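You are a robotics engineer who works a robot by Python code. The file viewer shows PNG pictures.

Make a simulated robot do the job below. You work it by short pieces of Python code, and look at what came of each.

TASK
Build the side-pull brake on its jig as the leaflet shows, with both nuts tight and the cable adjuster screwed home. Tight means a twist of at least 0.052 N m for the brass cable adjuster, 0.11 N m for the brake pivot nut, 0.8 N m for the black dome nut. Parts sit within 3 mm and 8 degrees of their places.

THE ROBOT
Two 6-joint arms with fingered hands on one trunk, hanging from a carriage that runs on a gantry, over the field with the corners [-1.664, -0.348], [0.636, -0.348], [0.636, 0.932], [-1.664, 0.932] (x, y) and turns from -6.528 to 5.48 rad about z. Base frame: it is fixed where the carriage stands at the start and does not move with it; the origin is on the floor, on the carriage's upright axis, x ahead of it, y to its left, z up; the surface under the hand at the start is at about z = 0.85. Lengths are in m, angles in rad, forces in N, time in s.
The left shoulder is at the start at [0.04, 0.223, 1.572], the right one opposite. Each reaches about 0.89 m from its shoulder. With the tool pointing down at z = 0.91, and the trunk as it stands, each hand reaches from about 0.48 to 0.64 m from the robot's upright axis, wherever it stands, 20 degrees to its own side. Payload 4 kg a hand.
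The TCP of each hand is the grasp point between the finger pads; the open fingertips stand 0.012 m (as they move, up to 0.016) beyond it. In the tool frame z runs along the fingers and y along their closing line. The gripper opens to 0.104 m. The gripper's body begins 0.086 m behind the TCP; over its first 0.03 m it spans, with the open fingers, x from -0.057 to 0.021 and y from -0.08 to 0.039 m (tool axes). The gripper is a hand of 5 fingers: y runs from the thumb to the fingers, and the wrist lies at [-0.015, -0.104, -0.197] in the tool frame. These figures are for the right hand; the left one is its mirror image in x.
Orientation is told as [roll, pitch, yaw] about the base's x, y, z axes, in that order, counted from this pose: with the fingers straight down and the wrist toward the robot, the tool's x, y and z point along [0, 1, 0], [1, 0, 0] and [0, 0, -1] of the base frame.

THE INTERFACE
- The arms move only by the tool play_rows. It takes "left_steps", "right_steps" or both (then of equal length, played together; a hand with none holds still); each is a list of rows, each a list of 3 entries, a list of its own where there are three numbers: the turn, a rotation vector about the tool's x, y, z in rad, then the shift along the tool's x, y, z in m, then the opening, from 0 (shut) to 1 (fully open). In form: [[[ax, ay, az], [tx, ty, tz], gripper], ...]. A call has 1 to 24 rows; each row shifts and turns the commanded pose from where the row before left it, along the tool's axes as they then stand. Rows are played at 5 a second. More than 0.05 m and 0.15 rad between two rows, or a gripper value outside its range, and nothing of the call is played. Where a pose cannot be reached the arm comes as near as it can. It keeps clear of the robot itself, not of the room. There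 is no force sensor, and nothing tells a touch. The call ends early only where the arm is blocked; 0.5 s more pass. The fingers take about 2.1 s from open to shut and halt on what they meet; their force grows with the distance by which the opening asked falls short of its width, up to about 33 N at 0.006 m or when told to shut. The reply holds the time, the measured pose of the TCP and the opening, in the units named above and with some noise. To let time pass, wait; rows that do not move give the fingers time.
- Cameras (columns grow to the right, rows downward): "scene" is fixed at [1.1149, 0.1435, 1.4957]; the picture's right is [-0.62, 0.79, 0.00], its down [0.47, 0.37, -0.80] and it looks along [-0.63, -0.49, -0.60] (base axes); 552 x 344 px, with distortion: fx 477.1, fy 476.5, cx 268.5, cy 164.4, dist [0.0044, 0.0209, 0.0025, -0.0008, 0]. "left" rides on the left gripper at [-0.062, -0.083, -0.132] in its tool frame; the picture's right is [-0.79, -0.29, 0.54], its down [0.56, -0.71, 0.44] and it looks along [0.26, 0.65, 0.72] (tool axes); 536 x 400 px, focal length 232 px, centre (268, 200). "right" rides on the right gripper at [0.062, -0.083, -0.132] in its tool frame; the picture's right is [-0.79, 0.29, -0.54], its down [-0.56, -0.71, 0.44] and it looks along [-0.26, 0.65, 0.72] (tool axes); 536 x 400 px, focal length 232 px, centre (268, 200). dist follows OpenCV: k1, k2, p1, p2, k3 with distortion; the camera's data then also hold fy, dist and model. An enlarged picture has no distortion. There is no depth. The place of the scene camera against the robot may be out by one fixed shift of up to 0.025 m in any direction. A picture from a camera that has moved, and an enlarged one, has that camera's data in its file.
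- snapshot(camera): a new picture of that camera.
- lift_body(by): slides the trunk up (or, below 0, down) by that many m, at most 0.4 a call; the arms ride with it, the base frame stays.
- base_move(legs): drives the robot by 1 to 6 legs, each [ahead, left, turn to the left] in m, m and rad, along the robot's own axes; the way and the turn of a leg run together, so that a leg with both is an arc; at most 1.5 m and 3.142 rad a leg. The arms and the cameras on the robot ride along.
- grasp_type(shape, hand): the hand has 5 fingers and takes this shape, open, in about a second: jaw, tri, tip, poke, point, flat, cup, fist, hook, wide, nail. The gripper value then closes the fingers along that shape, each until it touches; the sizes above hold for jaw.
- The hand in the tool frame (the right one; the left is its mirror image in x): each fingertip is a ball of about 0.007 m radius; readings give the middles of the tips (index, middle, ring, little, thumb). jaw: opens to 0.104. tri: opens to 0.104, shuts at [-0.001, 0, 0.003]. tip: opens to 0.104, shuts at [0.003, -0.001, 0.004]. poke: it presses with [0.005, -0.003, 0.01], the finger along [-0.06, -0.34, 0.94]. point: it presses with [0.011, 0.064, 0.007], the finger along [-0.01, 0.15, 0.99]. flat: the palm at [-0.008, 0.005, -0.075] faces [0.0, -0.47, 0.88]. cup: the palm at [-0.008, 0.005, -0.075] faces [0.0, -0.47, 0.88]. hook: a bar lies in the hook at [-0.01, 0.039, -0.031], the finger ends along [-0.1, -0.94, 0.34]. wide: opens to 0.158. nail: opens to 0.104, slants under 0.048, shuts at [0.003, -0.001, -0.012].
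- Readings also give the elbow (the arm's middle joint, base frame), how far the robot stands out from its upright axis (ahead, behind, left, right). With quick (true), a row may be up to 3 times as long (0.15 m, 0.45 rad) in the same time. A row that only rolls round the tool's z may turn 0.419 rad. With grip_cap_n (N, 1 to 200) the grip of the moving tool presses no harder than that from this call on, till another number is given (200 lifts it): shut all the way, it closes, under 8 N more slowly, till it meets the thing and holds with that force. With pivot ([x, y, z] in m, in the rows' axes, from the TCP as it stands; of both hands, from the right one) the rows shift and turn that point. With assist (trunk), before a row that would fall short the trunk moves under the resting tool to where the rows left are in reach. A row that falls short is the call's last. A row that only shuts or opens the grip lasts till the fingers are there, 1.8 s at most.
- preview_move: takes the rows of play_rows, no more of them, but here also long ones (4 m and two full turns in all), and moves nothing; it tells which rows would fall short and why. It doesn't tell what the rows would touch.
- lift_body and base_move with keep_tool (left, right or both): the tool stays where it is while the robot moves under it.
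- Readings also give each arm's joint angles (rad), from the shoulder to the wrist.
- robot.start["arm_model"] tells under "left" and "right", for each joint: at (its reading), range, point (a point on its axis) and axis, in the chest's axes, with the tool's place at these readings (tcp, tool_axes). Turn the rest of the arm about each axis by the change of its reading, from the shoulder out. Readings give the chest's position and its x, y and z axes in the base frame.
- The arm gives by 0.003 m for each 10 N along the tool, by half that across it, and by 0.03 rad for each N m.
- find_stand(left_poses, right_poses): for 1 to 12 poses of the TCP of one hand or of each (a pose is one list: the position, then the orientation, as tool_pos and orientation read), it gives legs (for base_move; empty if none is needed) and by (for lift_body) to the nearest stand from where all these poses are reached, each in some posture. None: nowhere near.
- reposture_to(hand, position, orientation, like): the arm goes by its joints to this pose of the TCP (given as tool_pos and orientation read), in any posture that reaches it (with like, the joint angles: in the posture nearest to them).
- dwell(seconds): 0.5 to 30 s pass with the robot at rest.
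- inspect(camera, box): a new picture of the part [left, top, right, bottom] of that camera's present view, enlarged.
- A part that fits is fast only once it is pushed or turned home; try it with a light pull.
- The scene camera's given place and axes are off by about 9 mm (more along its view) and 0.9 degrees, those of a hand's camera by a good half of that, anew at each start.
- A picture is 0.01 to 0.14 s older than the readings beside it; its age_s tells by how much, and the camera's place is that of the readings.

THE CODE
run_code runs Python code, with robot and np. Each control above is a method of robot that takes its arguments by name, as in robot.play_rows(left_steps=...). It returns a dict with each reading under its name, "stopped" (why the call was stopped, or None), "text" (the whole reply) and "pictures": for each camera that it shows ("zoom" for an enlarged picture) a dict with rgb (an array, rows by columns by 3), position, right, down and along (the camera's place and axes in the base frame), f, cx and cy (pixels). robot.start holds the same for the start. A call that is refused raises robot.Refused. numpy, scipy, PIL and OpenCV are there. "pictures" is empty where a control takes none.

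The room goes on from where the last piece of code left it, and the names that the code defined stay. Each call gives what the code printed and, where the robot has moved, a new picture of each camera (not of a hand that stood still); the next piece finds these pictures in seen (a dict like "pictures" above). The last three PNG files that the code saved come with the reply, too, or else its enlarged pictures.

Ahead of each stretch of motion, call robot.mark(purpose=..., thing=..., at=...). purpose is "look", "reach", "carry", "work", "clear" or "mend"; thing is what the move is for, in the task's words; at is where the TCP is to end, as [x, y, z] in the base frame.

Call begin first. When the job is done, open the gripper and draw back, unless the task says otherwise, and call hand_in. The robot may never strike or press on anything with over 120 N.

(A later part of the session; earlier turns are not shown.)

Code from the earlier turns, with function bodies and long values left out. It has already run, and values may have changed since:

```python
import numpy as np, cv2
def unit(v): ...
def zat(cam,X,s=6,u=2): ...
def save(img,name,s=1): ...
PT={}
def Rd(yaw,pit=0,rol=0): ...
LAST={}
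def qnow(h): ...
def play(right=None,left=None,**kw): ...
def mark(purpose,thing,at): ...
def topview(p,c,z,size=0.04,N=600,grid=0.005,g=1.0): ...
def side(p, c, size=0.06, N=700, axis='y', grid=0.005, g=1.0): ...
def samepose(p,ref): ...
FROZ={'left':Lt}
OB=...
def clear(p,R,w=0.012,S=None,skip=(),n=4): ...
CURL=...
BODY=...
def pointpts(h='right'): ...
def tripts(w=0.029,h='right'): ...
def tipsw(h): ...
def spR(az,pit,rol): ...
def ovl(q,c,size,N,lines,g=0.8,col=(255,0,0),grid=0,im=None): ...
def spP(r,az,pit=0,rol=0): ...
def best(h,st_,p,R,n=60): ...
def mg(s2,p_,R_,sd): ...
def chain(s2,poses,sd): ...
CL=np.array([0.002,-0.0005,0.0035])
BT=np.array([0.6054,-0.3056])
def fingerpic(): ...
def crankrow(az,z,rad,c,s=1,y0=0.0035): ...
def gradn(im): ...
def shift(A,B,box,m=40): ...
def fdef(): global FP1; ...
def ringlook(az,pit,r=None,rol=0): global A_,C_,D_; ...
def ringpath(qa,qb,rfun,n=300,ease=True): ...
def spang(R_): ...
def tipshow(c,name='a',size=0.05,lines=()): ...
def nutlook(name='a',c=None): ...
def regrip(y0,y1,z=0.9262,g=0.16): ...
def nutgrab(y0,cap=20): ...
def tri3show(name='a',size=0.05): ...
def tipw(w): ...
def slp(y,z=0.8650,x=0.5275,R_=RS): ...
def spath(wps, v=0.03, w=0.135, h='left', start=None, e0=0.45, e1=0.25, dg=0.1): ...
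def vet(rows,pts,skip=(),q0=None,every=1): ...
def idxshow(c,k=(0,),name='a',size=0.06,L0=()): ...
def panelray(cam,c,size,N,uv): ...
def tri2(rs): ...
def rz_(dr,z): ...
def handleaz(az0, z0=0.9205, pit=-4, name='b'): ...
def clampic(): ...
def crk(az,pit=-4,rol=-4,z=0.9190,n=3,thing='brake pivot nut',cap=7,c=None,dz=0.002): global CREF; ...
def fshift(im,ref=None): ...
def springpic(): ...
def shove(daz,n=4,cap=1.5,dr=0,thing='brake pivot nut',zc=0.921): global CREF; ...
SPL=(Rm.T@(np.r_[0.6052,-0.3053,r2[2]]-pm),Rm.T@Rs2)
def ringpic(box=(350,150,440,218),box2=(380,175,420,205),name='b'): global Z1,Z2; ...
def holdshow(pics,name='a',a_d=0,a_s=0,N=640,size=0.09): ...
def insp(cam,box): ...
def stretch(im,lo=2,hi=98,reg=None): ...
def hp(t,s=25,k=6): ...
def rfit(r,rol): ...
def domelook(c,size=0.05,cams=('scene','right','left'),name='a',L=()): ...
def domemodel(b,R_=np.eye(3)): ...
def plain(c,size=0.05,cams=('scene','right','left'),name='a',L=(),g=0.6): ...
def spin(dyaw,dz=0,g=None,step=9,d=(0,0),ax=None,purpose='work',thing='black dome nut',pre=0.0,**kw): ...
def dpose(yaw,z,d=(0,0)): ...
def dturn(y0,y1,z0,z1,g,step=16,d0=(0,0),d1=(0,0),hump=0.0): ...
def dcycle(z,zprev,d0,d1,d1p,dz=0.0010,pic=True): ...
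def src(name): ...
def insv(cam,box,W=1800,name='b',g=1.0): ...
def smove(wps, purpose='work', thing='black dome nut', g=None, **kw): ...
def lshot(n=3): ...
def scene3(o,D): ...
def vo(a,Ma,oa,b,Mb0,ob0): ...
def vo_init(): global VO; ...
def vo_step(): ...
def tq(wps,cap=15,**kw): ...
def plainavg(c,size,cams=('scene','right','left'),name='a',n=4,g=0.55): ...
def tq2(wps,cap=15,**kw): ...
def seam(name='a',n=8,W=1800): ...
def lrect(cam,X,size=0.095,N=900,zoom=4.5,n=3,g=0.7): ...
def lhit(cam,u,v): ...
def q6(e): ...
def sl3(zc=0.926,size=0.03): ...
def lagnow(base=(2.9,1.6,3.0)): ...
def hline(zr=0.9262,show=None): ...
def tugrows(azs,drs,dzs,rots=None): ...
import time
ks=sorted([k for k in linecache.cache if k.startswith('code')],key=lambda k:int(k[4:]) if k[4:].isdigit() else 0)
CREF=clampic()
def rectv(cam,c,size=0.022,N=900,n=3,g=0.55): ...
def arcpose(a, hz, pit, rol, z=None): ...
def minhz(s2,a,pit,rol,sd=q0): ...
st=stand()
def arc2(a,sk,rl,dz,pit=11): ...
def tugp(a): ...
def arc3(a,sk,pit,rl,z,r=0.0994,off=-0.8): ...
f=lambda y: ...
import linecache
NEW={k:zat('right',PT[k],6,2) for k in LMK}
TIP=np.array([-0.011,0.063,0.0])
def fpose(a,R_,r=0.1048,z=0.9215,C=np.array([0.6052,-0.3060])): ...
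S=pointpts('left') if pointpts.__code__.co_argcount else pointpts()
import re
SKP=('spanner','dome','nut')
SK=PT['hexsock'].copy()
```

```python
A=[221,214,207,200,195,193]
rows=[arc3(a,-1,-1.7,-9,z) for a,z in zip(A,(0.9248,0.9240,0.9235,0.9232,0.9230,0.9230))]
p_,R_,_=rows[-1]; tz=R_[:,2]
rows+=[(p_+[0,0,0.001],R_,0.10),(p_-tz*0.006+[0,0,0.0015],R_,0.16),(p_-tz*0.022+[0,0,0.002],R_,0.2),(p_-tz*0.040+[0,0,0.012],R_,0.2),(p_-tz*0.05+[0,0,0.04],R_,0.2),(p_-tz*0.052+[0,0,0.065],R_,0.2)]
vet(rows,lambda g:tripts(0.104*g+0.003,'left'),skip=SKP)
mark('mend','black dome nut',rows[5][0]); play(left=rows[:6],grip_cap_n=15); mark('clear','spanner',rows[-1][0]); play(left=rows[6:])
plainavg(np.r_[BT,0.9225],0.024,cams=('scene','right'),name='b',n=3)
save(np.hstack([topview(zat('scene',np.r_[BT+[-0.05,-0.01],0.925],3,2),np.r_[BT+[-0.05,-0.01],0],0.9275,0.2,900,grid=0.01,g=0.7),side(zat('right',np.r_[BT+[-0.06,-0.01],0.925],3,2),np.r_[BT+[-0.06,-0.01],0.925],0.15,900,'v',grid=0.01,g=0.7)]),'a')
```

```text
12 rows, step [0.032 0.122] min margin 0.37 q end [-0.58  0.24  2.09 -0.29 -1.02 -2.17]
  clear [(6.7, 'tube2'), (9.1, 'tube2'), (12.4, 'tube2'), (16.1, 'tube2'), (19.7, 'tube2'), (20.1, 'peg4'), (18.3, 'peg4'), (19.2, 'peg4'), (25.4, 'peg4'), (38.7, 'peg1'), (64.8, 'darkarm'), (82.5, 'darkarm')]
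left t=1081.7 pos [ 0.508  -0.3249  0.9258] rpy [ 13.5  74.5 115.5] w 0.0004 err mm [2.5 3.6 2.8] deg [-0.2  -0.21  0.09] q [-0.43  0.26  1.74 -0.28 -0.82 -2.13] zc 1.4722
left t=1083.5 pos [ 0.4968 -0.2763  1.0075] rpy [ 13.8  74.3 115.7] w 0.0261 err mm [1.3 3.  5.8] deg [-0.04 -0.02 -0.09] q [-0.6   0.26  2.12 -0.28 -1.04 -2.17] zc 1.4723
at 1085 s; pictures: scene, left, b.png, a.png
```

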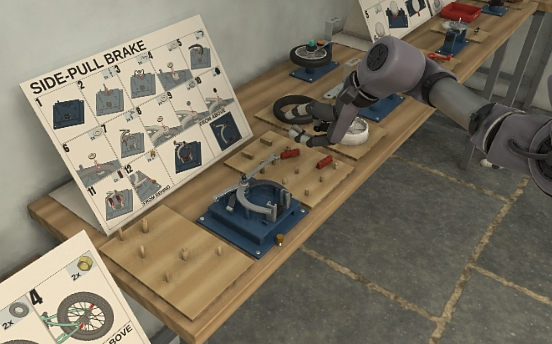

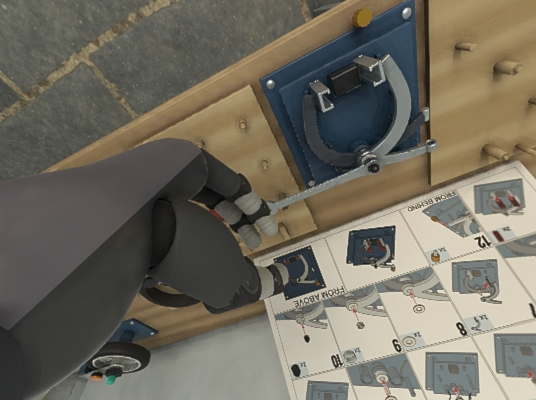

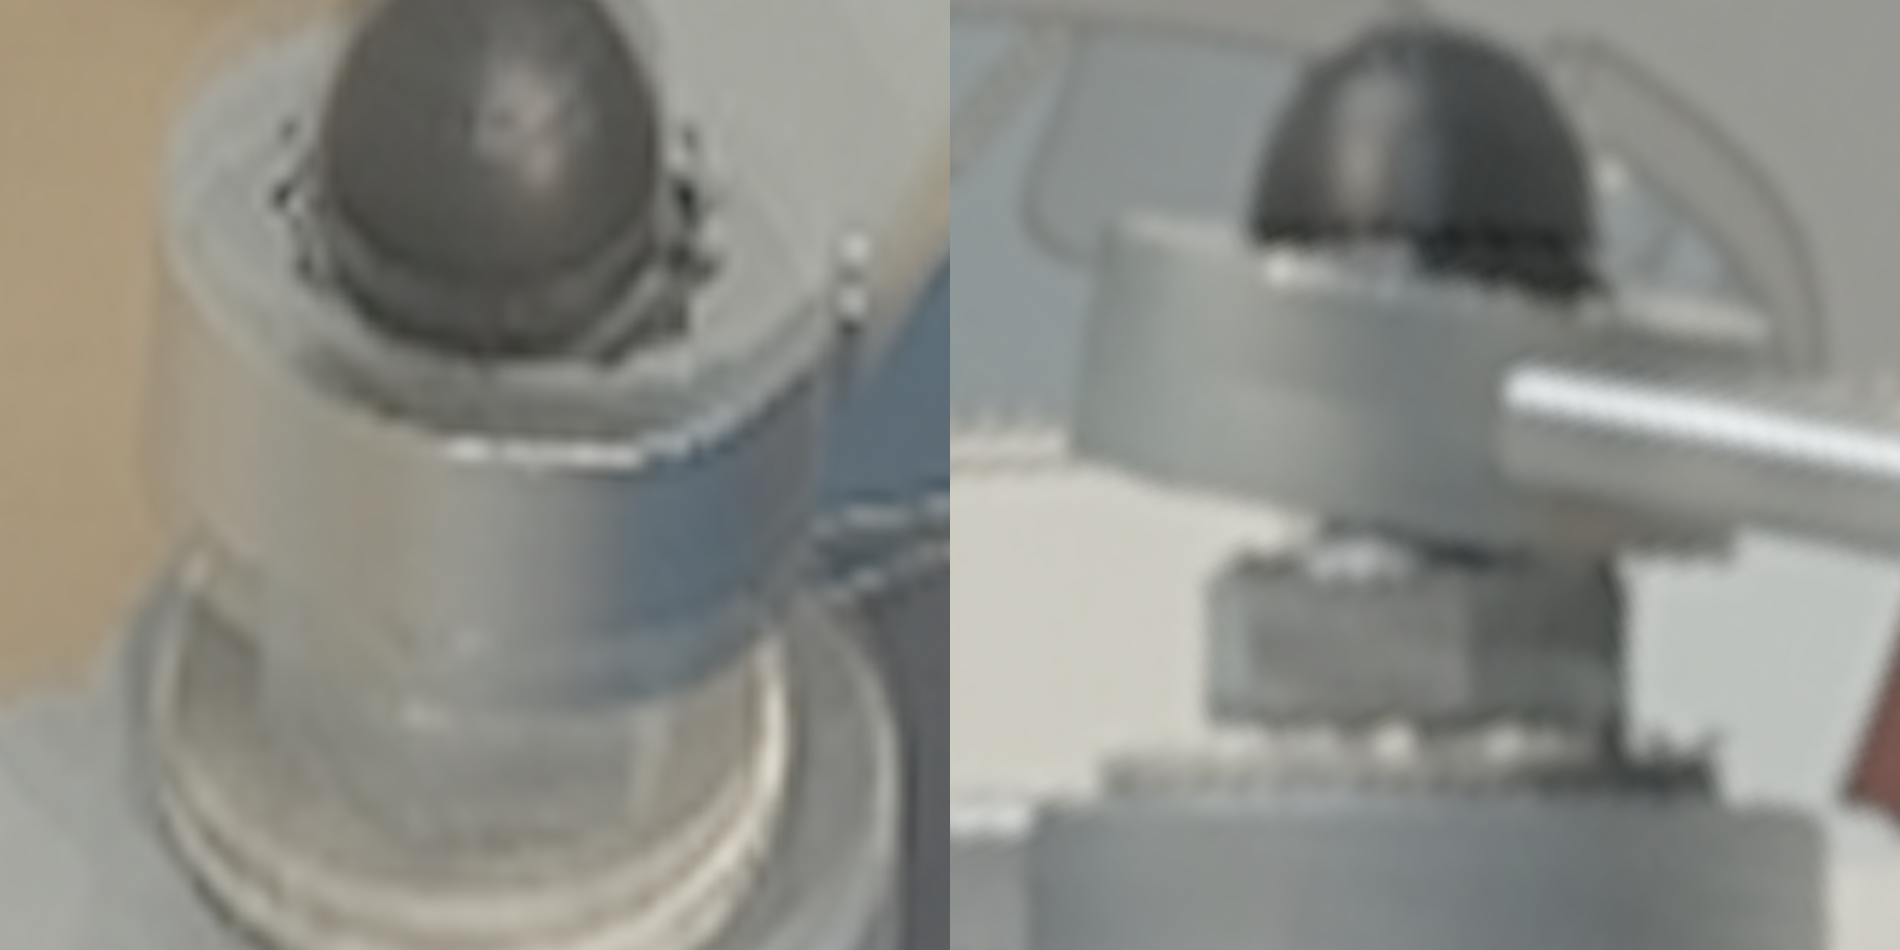

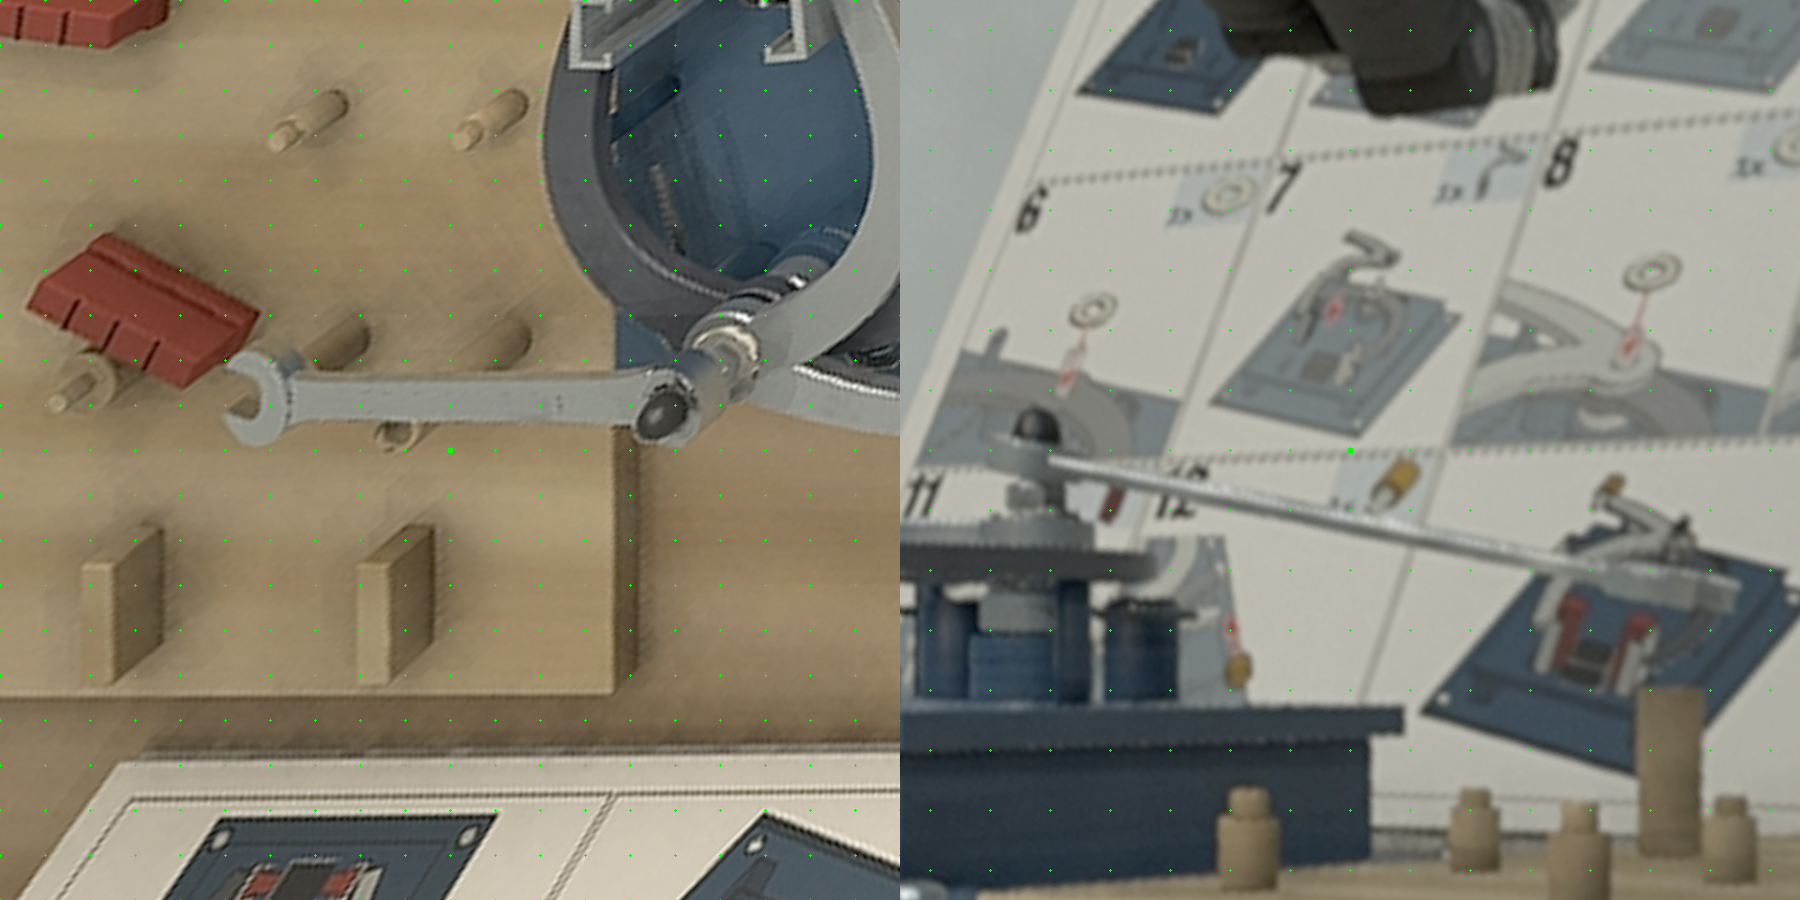

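```python
plainavg(np.r_[BT,0.9245],0.026,cams=('scene','right','left'),name='b',n=3)
save(np.hstack([rectv('left',np.r_[BT,0.929],0.03,n=2),rectv('scene',np.r_[BT,0.929],0.03)]),'c')
save(np.hstack([topview(zat('scene',np.r_[BT+[-0.06,-0.01],0.915],3,2),np.r_[BT+[-0.06,-0.01],0],0.905,0.2,900,grid=0.01,g=0.7),side(zat('right',np.r_[BT+[-0.06,-0.01],0.925],3,2),np.r_[BT+[-0.06,-0.01],0.925],0.15,900,'v',grid=0.01,g=0.7)]),'a')
```

```text
at 1085 s; pictures: b.png, c.png, a.png
```

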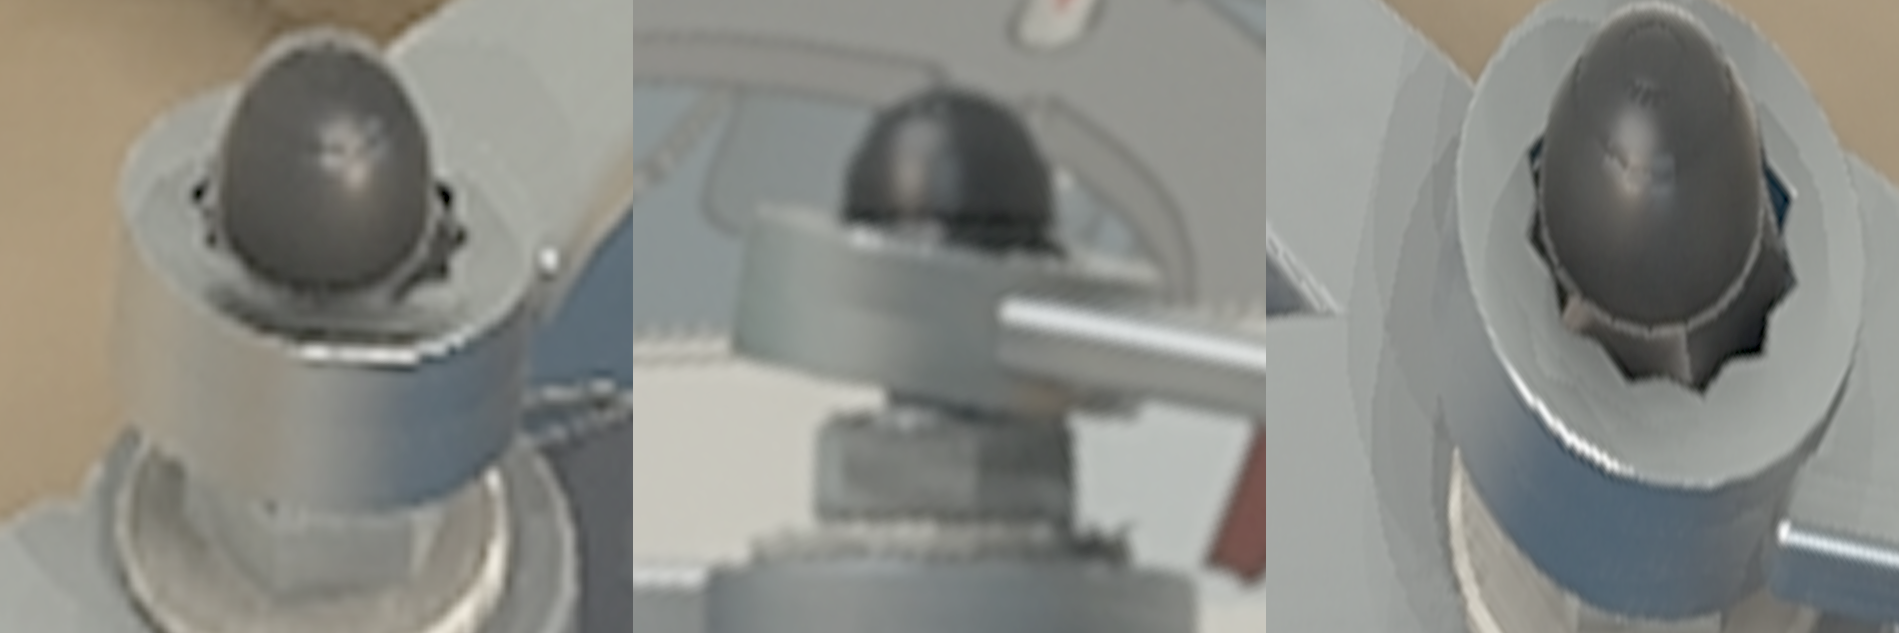

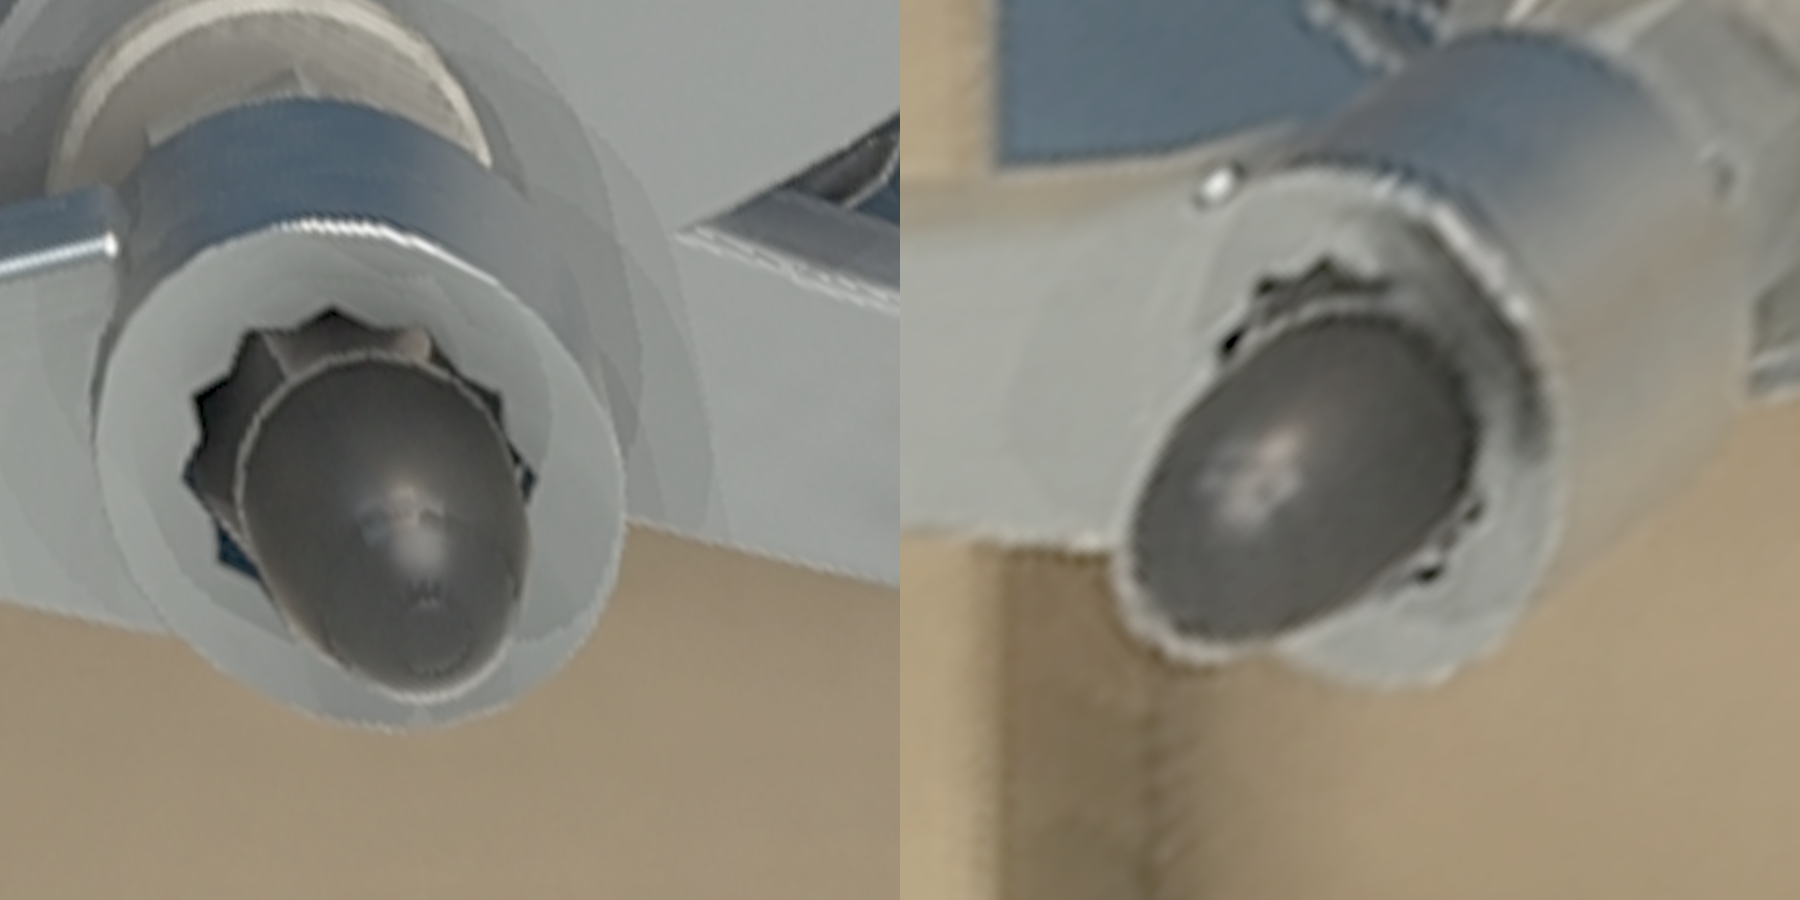

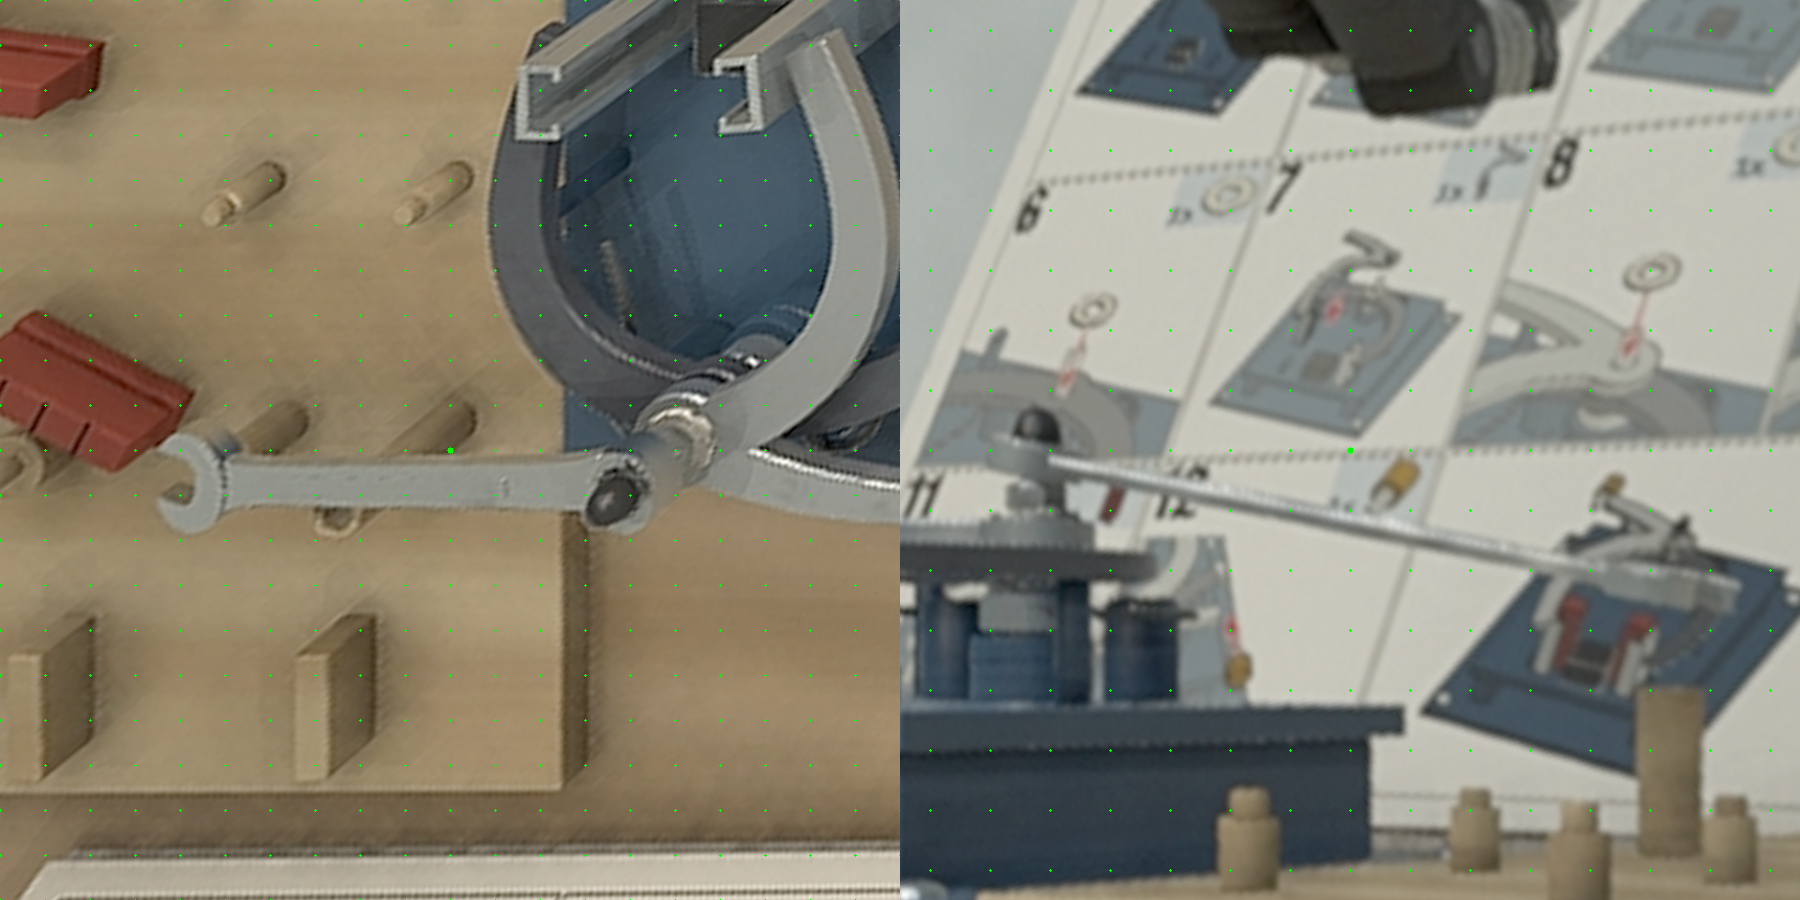

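```python
L=[]
for n,v in list(globals().items()):
    if isinstance(v,dict) and 'rgb' in v: L.append((n,v.get('cam'),v['rgb'].shape,np.round(v['position'],3).tolist()))
    elif isinstance(v,np.ndarray) and v.ndim==3 and v.shape[2]==3 and v.shape[0]>200: L.append((n,'arr',v.shape))
print([x for x in L if x[1] in('right','arr')])
import glob,os; print([(f,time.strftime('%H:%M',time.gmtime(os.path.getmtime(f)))) for f in sorted(glob.glob('*.png'),key=os.path.getmtime)[-12:]])
c_=np.r_[BT,0.924]; old=samepose(NEW['nutc'],FROZ['right'])
i0=side(old,c_,0.03,940,'v',grid=0,g=0.6); i1=np.mean([side(zat('right',PT['nutc'],6,2),c_,0.03,940,'v',grid=0,g=0.6).astype(float) for _ in range(4)],0).astype(np.uint8)
save(np.hstack([i0,i1]),'a')
```

```text
[('R1u', 'right', (1000, 1340, 3), [0.289, -0.412, 1.261]), ('R2u', 'right', (1000, 1340, 3), [0.289, -0.412, 1.261]), ('R3u', 'right', (1000, 1340, 3), [0.289, -0.412, 1.261]), ('q0', 'right', (800, 1072, 3), [0.187, 0.174, 0.896]), ('Rdk', 'right', (1000, 1340, 3), [0.512, -0.302, 1.161]), ('t', 'arr', (800, 800, 3)), ('Zb', 'right', (800, 1072, 3), [0.442, -0.257, 1.079]), ('im', 'arr', (720, 400, 3)), ('zr', 'right', (800, 1072, 3), [0.497, -0.339, 0.979]), ('H0', 'arr', (400, 536, 3)), ('Pr', 'right', (800, 1072, 3), [0.535, -0.371, 1.062]), ('Rf', 'right', (800, 1072, 3), [0.49, -0.137, 0.991]), ('Rlow', 'right', (1000, 1340, 3), [0.611, -0.101, 0.933]), ('R3f', 'right', (1000, 1340, 3), [0.289, -0.413, 1.261]), ('Raf', 'right', (1000, 1340, 3), [0.512, -0.302, 1.162]), ('Zr', 'right', (800, 1072, 3), [0.497, -0.339, 0.979]), ('Qr', 'right', (800, 800, 3), [0.497, -0.339, 0.979]), ('RA', 'right', (800, 1072, 3), [0.524, -0.367, 1.067]), ('RF', 'right', (400, 536, 3), [0.524, -0.367, 1.067]), ('RAf', 'right', (800, 1072, 3), [0.525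, -0.366, 1.068]), ('Rh', 'right', (800, 1072, 3), [0.524, -0.367, 1.067]), ('Rx_', 'right', (800, 1072, 3), [0.492, -0.139, 0.992]), ('Rd_', 'right', (800, 1072, 3), [0.551, -0.227, 1.076]), ('tv', 'arr', (1050, 1050, 3)), ('Rdf', 'right', (800, 1072, 3), [0.549, -0.227, 1.075]), ('Rj', 'right', (800, 1072, 3), [0.551, -0.227, 1.076]), ('SVfull', 'right', (400, 536, 3), [0.469, -0.311, 1.083]), ('Rp_', 'right', (800, 1072, 3), [0.288, 0.157, 0.896]), ('RO', 'right', (800, 1072, 3), [0.288, 0.157, 0.896]), ('ROf', 'right', (800, 1072, 3), [0.285, 0.165, 0.897]), ('sv', 'arr', (750, 1500, 3)), ('C2', 'arr', (800, 800, 3)), ('C_', 'right', (800, 1072, 3), [0.191, 0.163, 0.897]), ('qr', 'right', (800, 1072, 3), [0.285, 0.165, 0.897]), ('C6', 'right', (1200, 1608, 3), [0.285, 0.165, 0.897]), ('Cp', 'right', (600, 600, 3), [0.285, 0.165, 0.897]), ('G1', 'arr', (660, 660, 3)), ('D_', 'right', (800, 1072, 3), [0.191, 0.163, 0.897]), ('H1', 'arr', (400, 536, 3)), ('H2', 'arr', (400, 536, 3)), ('R__', 'right', (800, 1072, 3), [0.285, 0.165, 0.897]), ('FROZ0', 'right', (800, 1072, 3), [0.285, 0.165, 0.897]), ('qf', 'right', (800, 1072, 3), [0.191, 0.163, 0.897]), ('RP0', 'arr', (400, 536, 3)), ('RP1', 'arr', (400, 536, 3)), ('Rr_', 'right', (800, 1072, 3), [0.191, 0.163, 0.897]), ('FP0', 'arr', (400, 536, 3)), ('FP1', 'arr', (400, 536, 3)), ('FPe', 'arr', (400, 536, 3)), ('CREF', 'arr', (600, 804, 3)), ('sp0', 'arr', (900, 900, 3)), ('sp1', 'arr', (900, 900, 3)), ('NUT1', 'arr', (1000, 1000, 3)), ('sp2', 'arr', (900, 900, 3)), ('sp3', 'arr', (900, 900, 3)), ('sp4', 'arr', (900, 900, 3)), ('C176', 'arr', (600, 804, 3)), ('Cr', 'right', (2000, 2680, 3), [0.191, 0.163, 0.897]), ('A0', 'arr', (960, 960, 3)), ('A1', 'arr', (960, 960, 3)), ('A1w', 'arr', (1040, 1040, 3)), ('mix', 'arr',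 (600, 804, 3)), ('now', 'right', (2400, 3216, 3), [0.191, 0.163, 0.897]), ('Rx2', 'right', (1200, 1608, 3), [0.191, 0.163, 0.897]), ('K0', 'arr', (600, 804, 3)), ('K1', 'arr', (600, 804, 3)), ('now2', 'right', (4000, 5360, 3), [0.191, 0.163, 0.897]), ('K2', 'arr', (600, 804, 3)), ('now3', 'right', (4000, 5360, 3), [0.191, 0.163, 0.897]), ('K3', 'arr', (600, 804, 3)), ('Dr', 'right', (1200, 1608, 3), [0.191, 0.163, 0.897]), ('im0', 'arr', (600, 804, 3)), ('im1', 'arr', (600, 804, 3)), ('sm1', 'arr', (600, 1800, 3)), ('h0', 'arr', (720, 400, 3)), ('h1', 'arr', (720, 400, 3)), ('h2', 'arr', (720, 400, 3)), ('h3', 'arr', (720, 400, 3)), ('im2', 'arr', (600, 804, 3)), ('FROZold', 'right', (800, 1072, 3), [0.191, 0.163, 0.897])]
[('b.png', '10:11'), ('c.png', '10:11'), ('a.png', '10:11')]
at 1085 s; pictures: a.png
```

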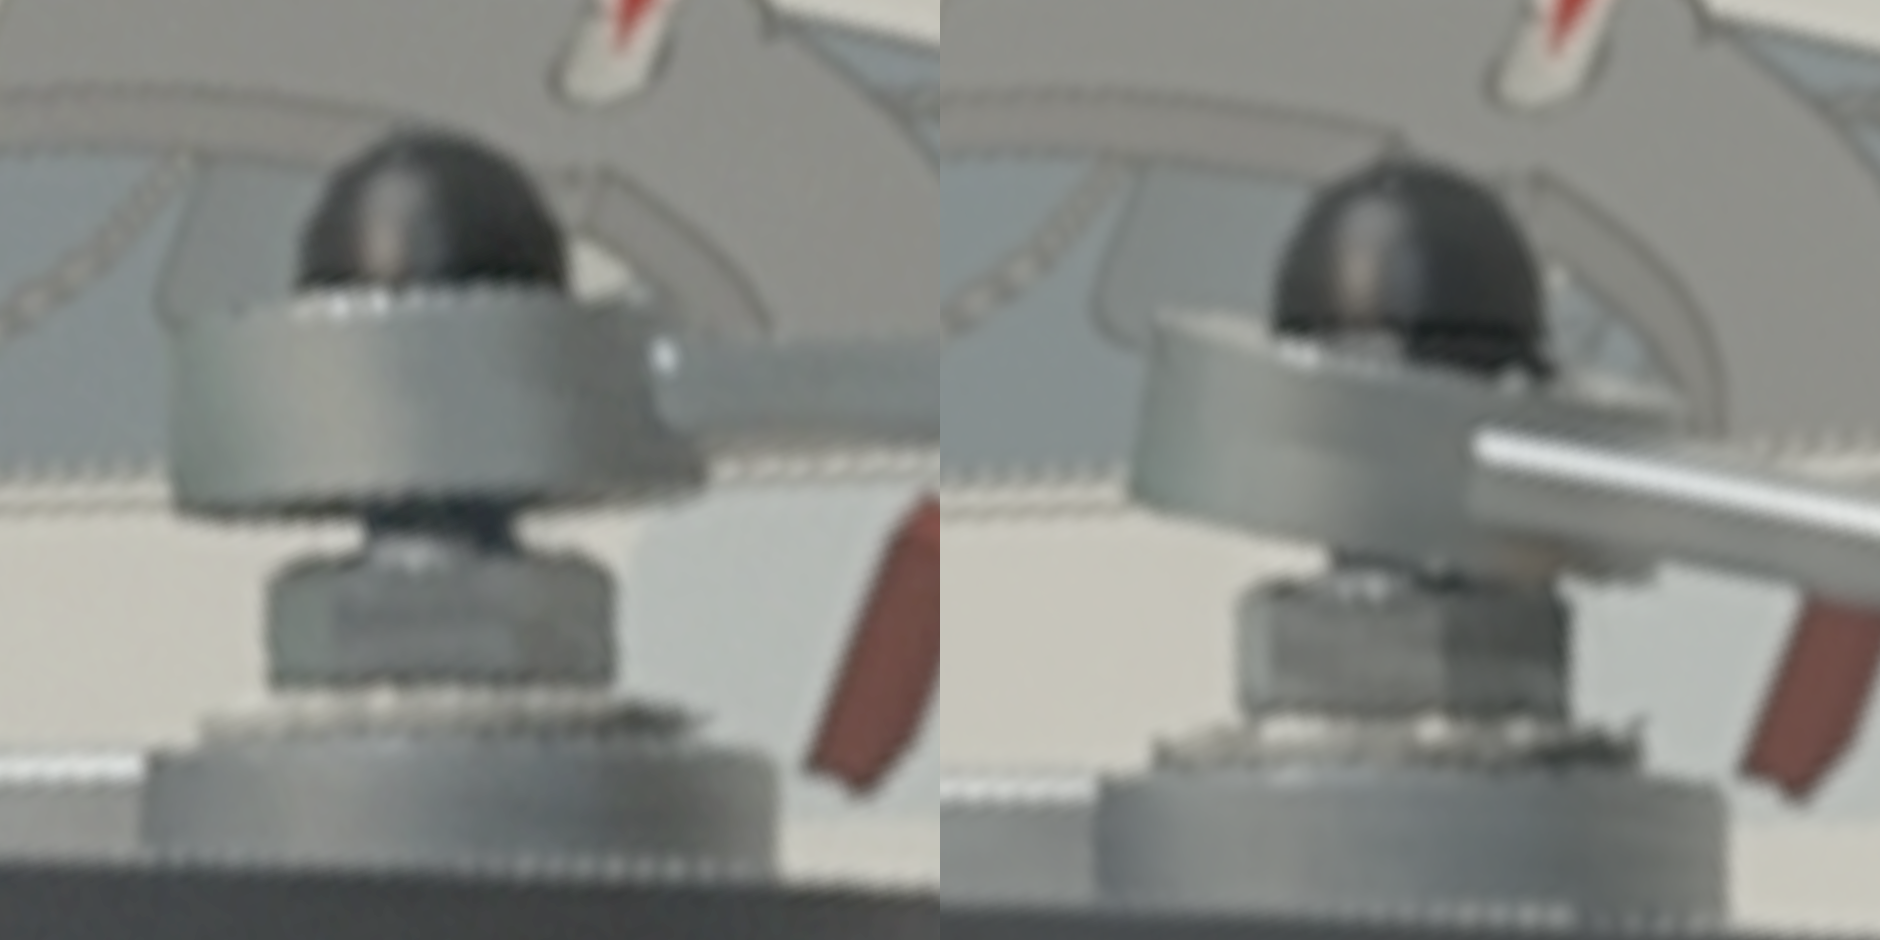

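```python
src('spshow')
G=(np.array([0.6046,-0.3060,0.9248]),189.3,11.7,0.0)
A_=zat('scene',np.r_[BT,0.921],6,2); C_=zat('right',np.r_[BT,0.921],6,2); D_=zat('right',G[0]+spR(*G[1:])[:,0]*0.06,3,2)
X=G[0]+spR(*G[1:])[:,0]*0.1
Lh=[np.array([G[0]+spR(*G[1:])@[u,v,w] for u in (0.02,0.112)]) for v in (-0.00465,0.00465) for w in (-0.00175,0.00175)]+[np.array([G[0]+spR(*G[1:])@[0.1,v,0.00175] for v in (-0.008,0.008)])]
save(np.hstack([ovl(zat(cam,X,6,2),X,0.06,630,Lh,g=0.7) for cam in ('scene','right','left')]),'a')
for rl in (-9,-15,-22):
    p_,R_=spP(G[0],G[1],G[2],0); R_=spP(G[0],G[1],G[2],rl)[1]
    print(rl,p_.round(4),[clear(p_-R_[:,2]*d,R_,S=tripts(0.016,'left'),skip=SKP,n=2) for d in (0,0.02)],mg(st,p_,R_,qnow('left')))
```

```text
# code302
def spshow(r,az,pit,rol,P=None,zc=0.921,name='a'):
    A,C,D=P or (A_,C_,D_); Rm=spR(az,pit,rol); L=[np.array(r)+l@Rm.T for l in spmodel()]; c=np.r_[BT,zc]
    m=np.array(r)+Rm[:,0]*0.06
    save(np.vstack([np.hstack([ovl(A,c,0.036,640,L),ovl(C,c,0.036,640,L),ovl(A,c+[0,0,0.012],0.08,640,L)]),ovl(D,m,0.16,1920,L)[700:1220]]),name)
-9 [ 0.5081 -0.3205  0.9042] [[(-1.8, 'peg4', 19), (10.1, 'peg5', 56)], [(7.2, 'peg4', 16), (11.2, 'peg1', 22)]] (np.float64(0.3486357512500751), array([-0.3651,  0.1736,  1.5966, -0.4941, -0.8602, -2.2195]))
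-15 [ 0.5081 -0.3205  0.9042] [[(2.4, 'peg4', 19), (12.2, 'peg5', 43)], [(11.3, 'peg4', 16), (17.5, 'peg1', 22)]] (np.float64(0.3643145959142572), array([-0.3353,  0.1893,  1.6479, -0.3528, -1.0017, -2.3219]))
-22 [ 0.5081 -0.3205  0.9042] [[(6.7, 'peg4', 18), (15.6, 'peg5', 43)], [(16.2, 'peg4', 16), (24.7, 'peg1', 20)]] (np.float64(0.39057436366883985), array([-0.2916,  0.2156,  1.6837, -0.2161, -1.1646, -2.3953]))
at 1085 s; pictures: a.png
```

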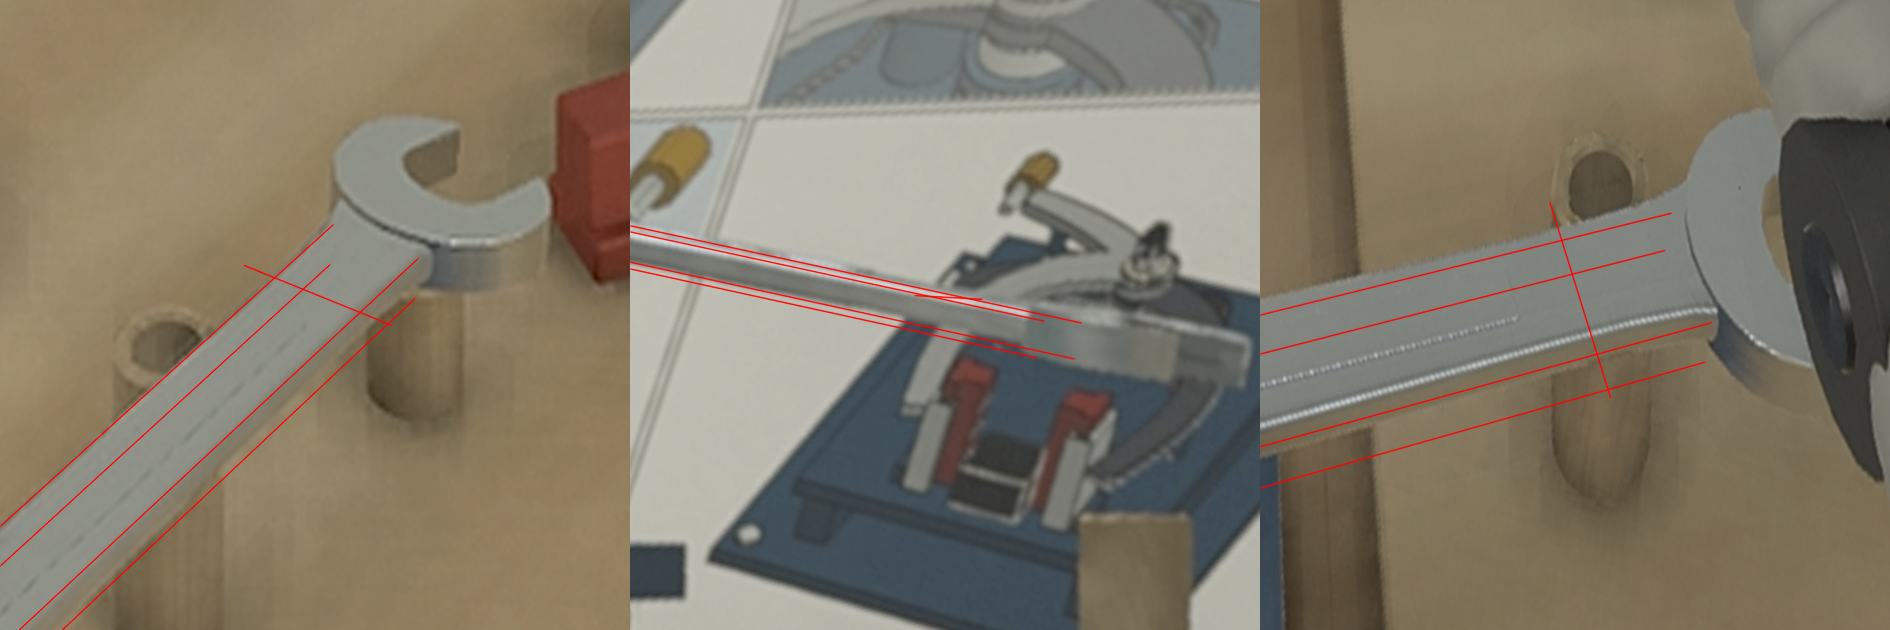

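```python
print(CL,SPL[0]+SPL[1]@[0.0996,0,0]); ERR=np.array([0.0024,0.0033,0.004])
X=G[0]+spR(*G[1:])[:,0]*0.0985; R1=spP(G[0],G[1],7,-18)[1]
p1=X-R1@np.array([0,0.0,0.0036])-ERR; tz=R1[:,2]; th=unit(tz*[1,1,0])
rows=spath([(p1-th*0.045+[0,0,0.030],R1,0.19),(p1-th*0.022+[0,0,0.002],R1,0.17),(p1,R1,0.17)],v=0.024); rows+=[rows[-1]]
vet([(a+ERR,b,c) for a,b,c in rows],lambda g:tripts(0.104*g+0.003,'left'),skip=SKP)
mark('reach','spanner',p1); play(left=rows)
Lh=[np.array([G[0]+spR(*G[1:])@[u,v,w] for u in (0.02,0.112)]) for v in (-0.00465,0.00465) for w in (-0.00175,0.00175)]
save(np.hstack([ovl(zat(cam,X,5,2),X,0.06,630,Lh,g=0.7) for cam in ('scene','right','left')]),'a'); T=tipsw('left'); print((T[[0,1,4]]-X)@spR(*G[1:])*1000)
```

```text
[ 0.002  -0.0005  0.0035] [-0.0001 -0.0006  0.0012]
9 rows, step [0.022 0.079] min margin 0.36 q end [-0.35  0.24  1.71 -0.2  -1.04 -2.34]
  clear [(76.7, 'darkarm'), (63.8, 'darkarm'), (51.2, 'darkarm'), (34.3, 'peg1'), (16.4, 'peg1'), (8.2, 'peg4'), (6.2, 'peg4'), (5.8, 'peg4'), (5.8, 'peg4')]
left t=1086.6 pos [ 0.5072 -0.3179  0.9077] rpy [-11.6  65.3  89.1] w 0.0183 err mm [0.9 3.8 5.4] deg [-0.06  0.23 -0.31] q [-0.36  0.24  1.72 -0.19 -1.04 -2.34] zc 1.4722
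[[ -3.4411  -6.9352 -14.1462]
 [ 12.9033  -6.4647 -11.8902]
 [ -0.3786   5.8435  18.1198]]
at 1087 s; pictures: scene, left, a.png
```

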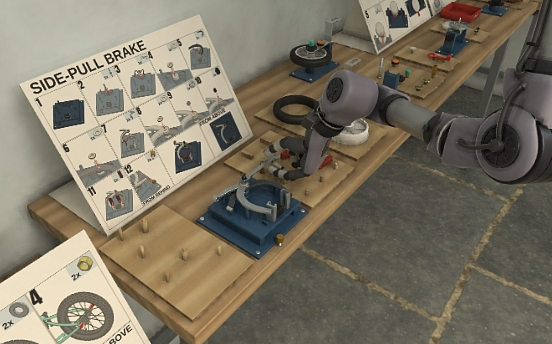

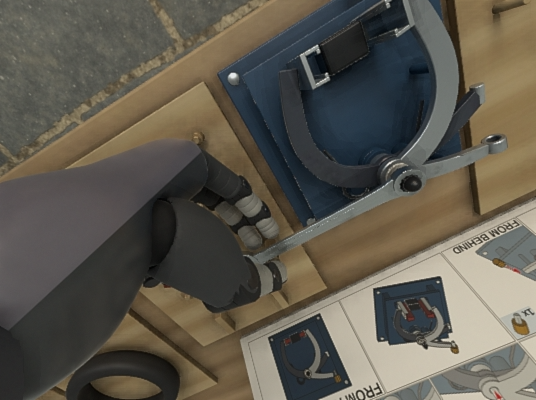

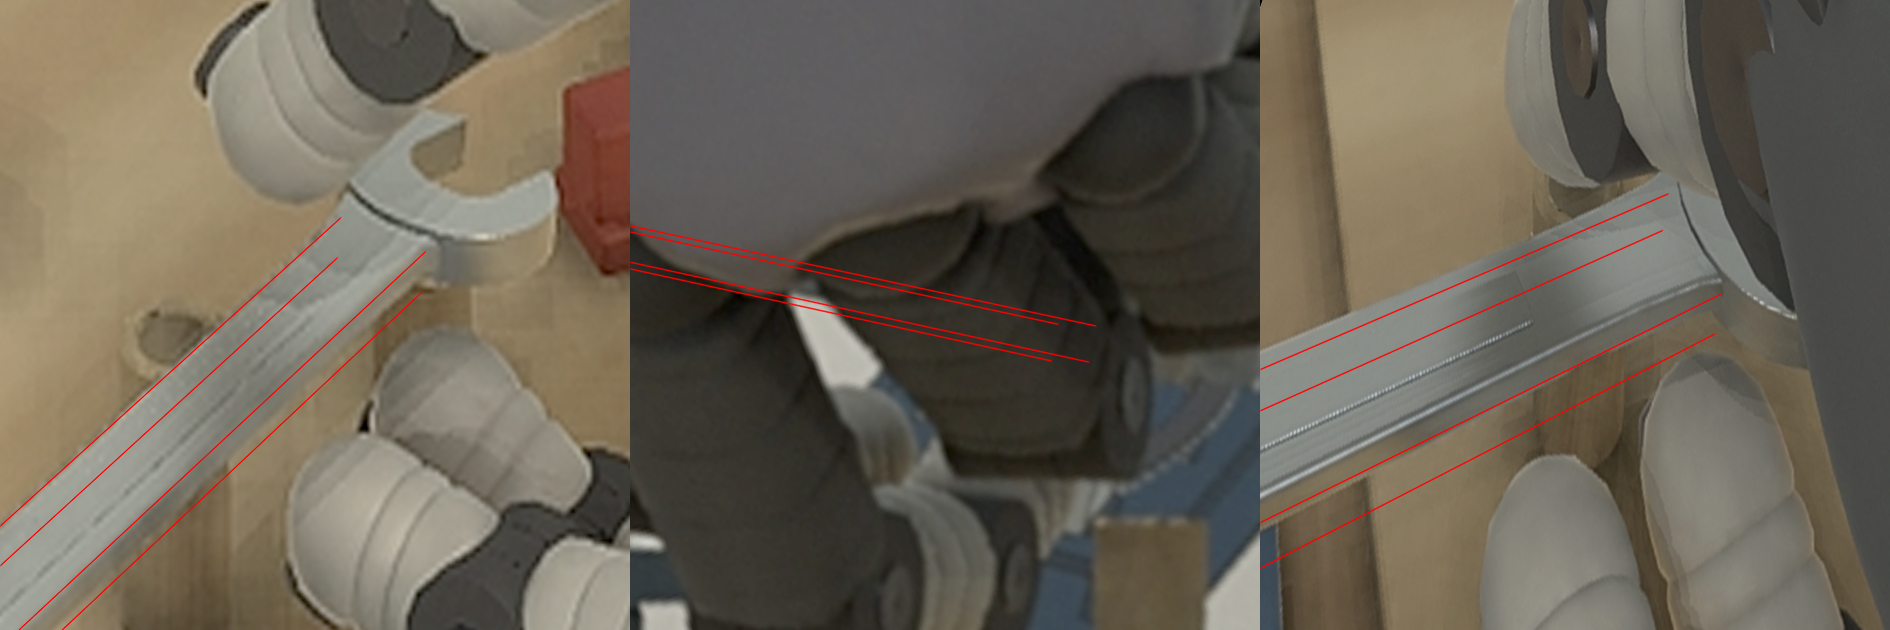

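```python
u=spR(G[1],0,0)[:,0]; P0=X-u*0.0012-np.array([0.0012,0.0036,0.0035])   # commanded place of the clamp point
def cl(dz,dr,pit,rl,g):
    R_=spP(G[0],G[1],pit,rl)[1]; return (P0+[0,0,dz*0.001]+u*dr*0.001-R_@np.array([0,0,0.0033]),R_,g)
rows=[cl(3,0,7.5,-13,0.12),cl(4.5,0.3,8,-8,0.06),cl(5.5,0.7,8,-6,0.0),cl(6,0.8,8,-6,0.0),cl(8.5,1.2,6.5,-6,0),cl(11,1.5,5,-6,0),cl(13.5,1.7,3.5,-6.5,0),cl(16,1.9,2,-7,0),cl(18.5,2.0,0.5,-7.5,0),cl(20.5,2.0,-0.5,-8,0),cl(21.5,2.0,-1,-8,0),cl(21.5,2.0,-1,-8,0)]
vet([(a+ERR,b,c) for a,b,c in rows],lambda g:tripts(0.104*g+0.003,'left'),skip=SKP)
mark('reach','spanner',rows[-1][0]); play(left=rows,grip_cap_n=15)
plainavg(np.r_[BT,0.9245],0.026,cams=('scene','right','left'),name='b',n=2)
save(np.hstack([rectv('left',np.r_[BT,0.929],0.03,n=1),rectv('scene',np.r_[BT,0.929],0.03)]),'c'); im2=clampic(); save(np.hstack([im2,np.dstack([CREF.mean(2),im2.mean(2),im2.mean(2)]).astype(np.uint8)]),'a'); print(LAST['left_fingertips'])
```

```text
12 rows, step [0.009 0.088] min margin 0.37 q end [-0.46  0.27  1.75 -0.29 -0.77 -2.15]
  clear [(6.8, 'peg4'), (6.4, 'peg4'), (6.6, 'peg4'), (7.1, 'peg4'), (9.6, 'peg4'), (12.1, 'peg4'), (15.2, 'peg4'), (18.4, 'peg4'), (21.5, 'peg4'), (24.1, 'peg4'), (25.1, 'peg4'), (25.1, 'peg4')]
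left t=1089.2 pos [ 0.5082 -0.3182  0.9266] rpy [ 12.3  75.3 111.6] w 0.0 err mm [1.3 3.9 2.9] deg [0.02 0.06 0.03] q [-0.46  0.27  1.75 -0.28 -0.78 -2.15] zc 1.4722
[[-0.0059, 0.0051, 0.0041], [0.0109, 0.0067, 0.0028], [0.0275, -0.0048, -0.0654], [0.0432, -0.0087, -0.0703], [-0.0006, -0.0078, 0.0025]]
at 1089 s; pictures: scene, left, b.png, c.png, a.png
```

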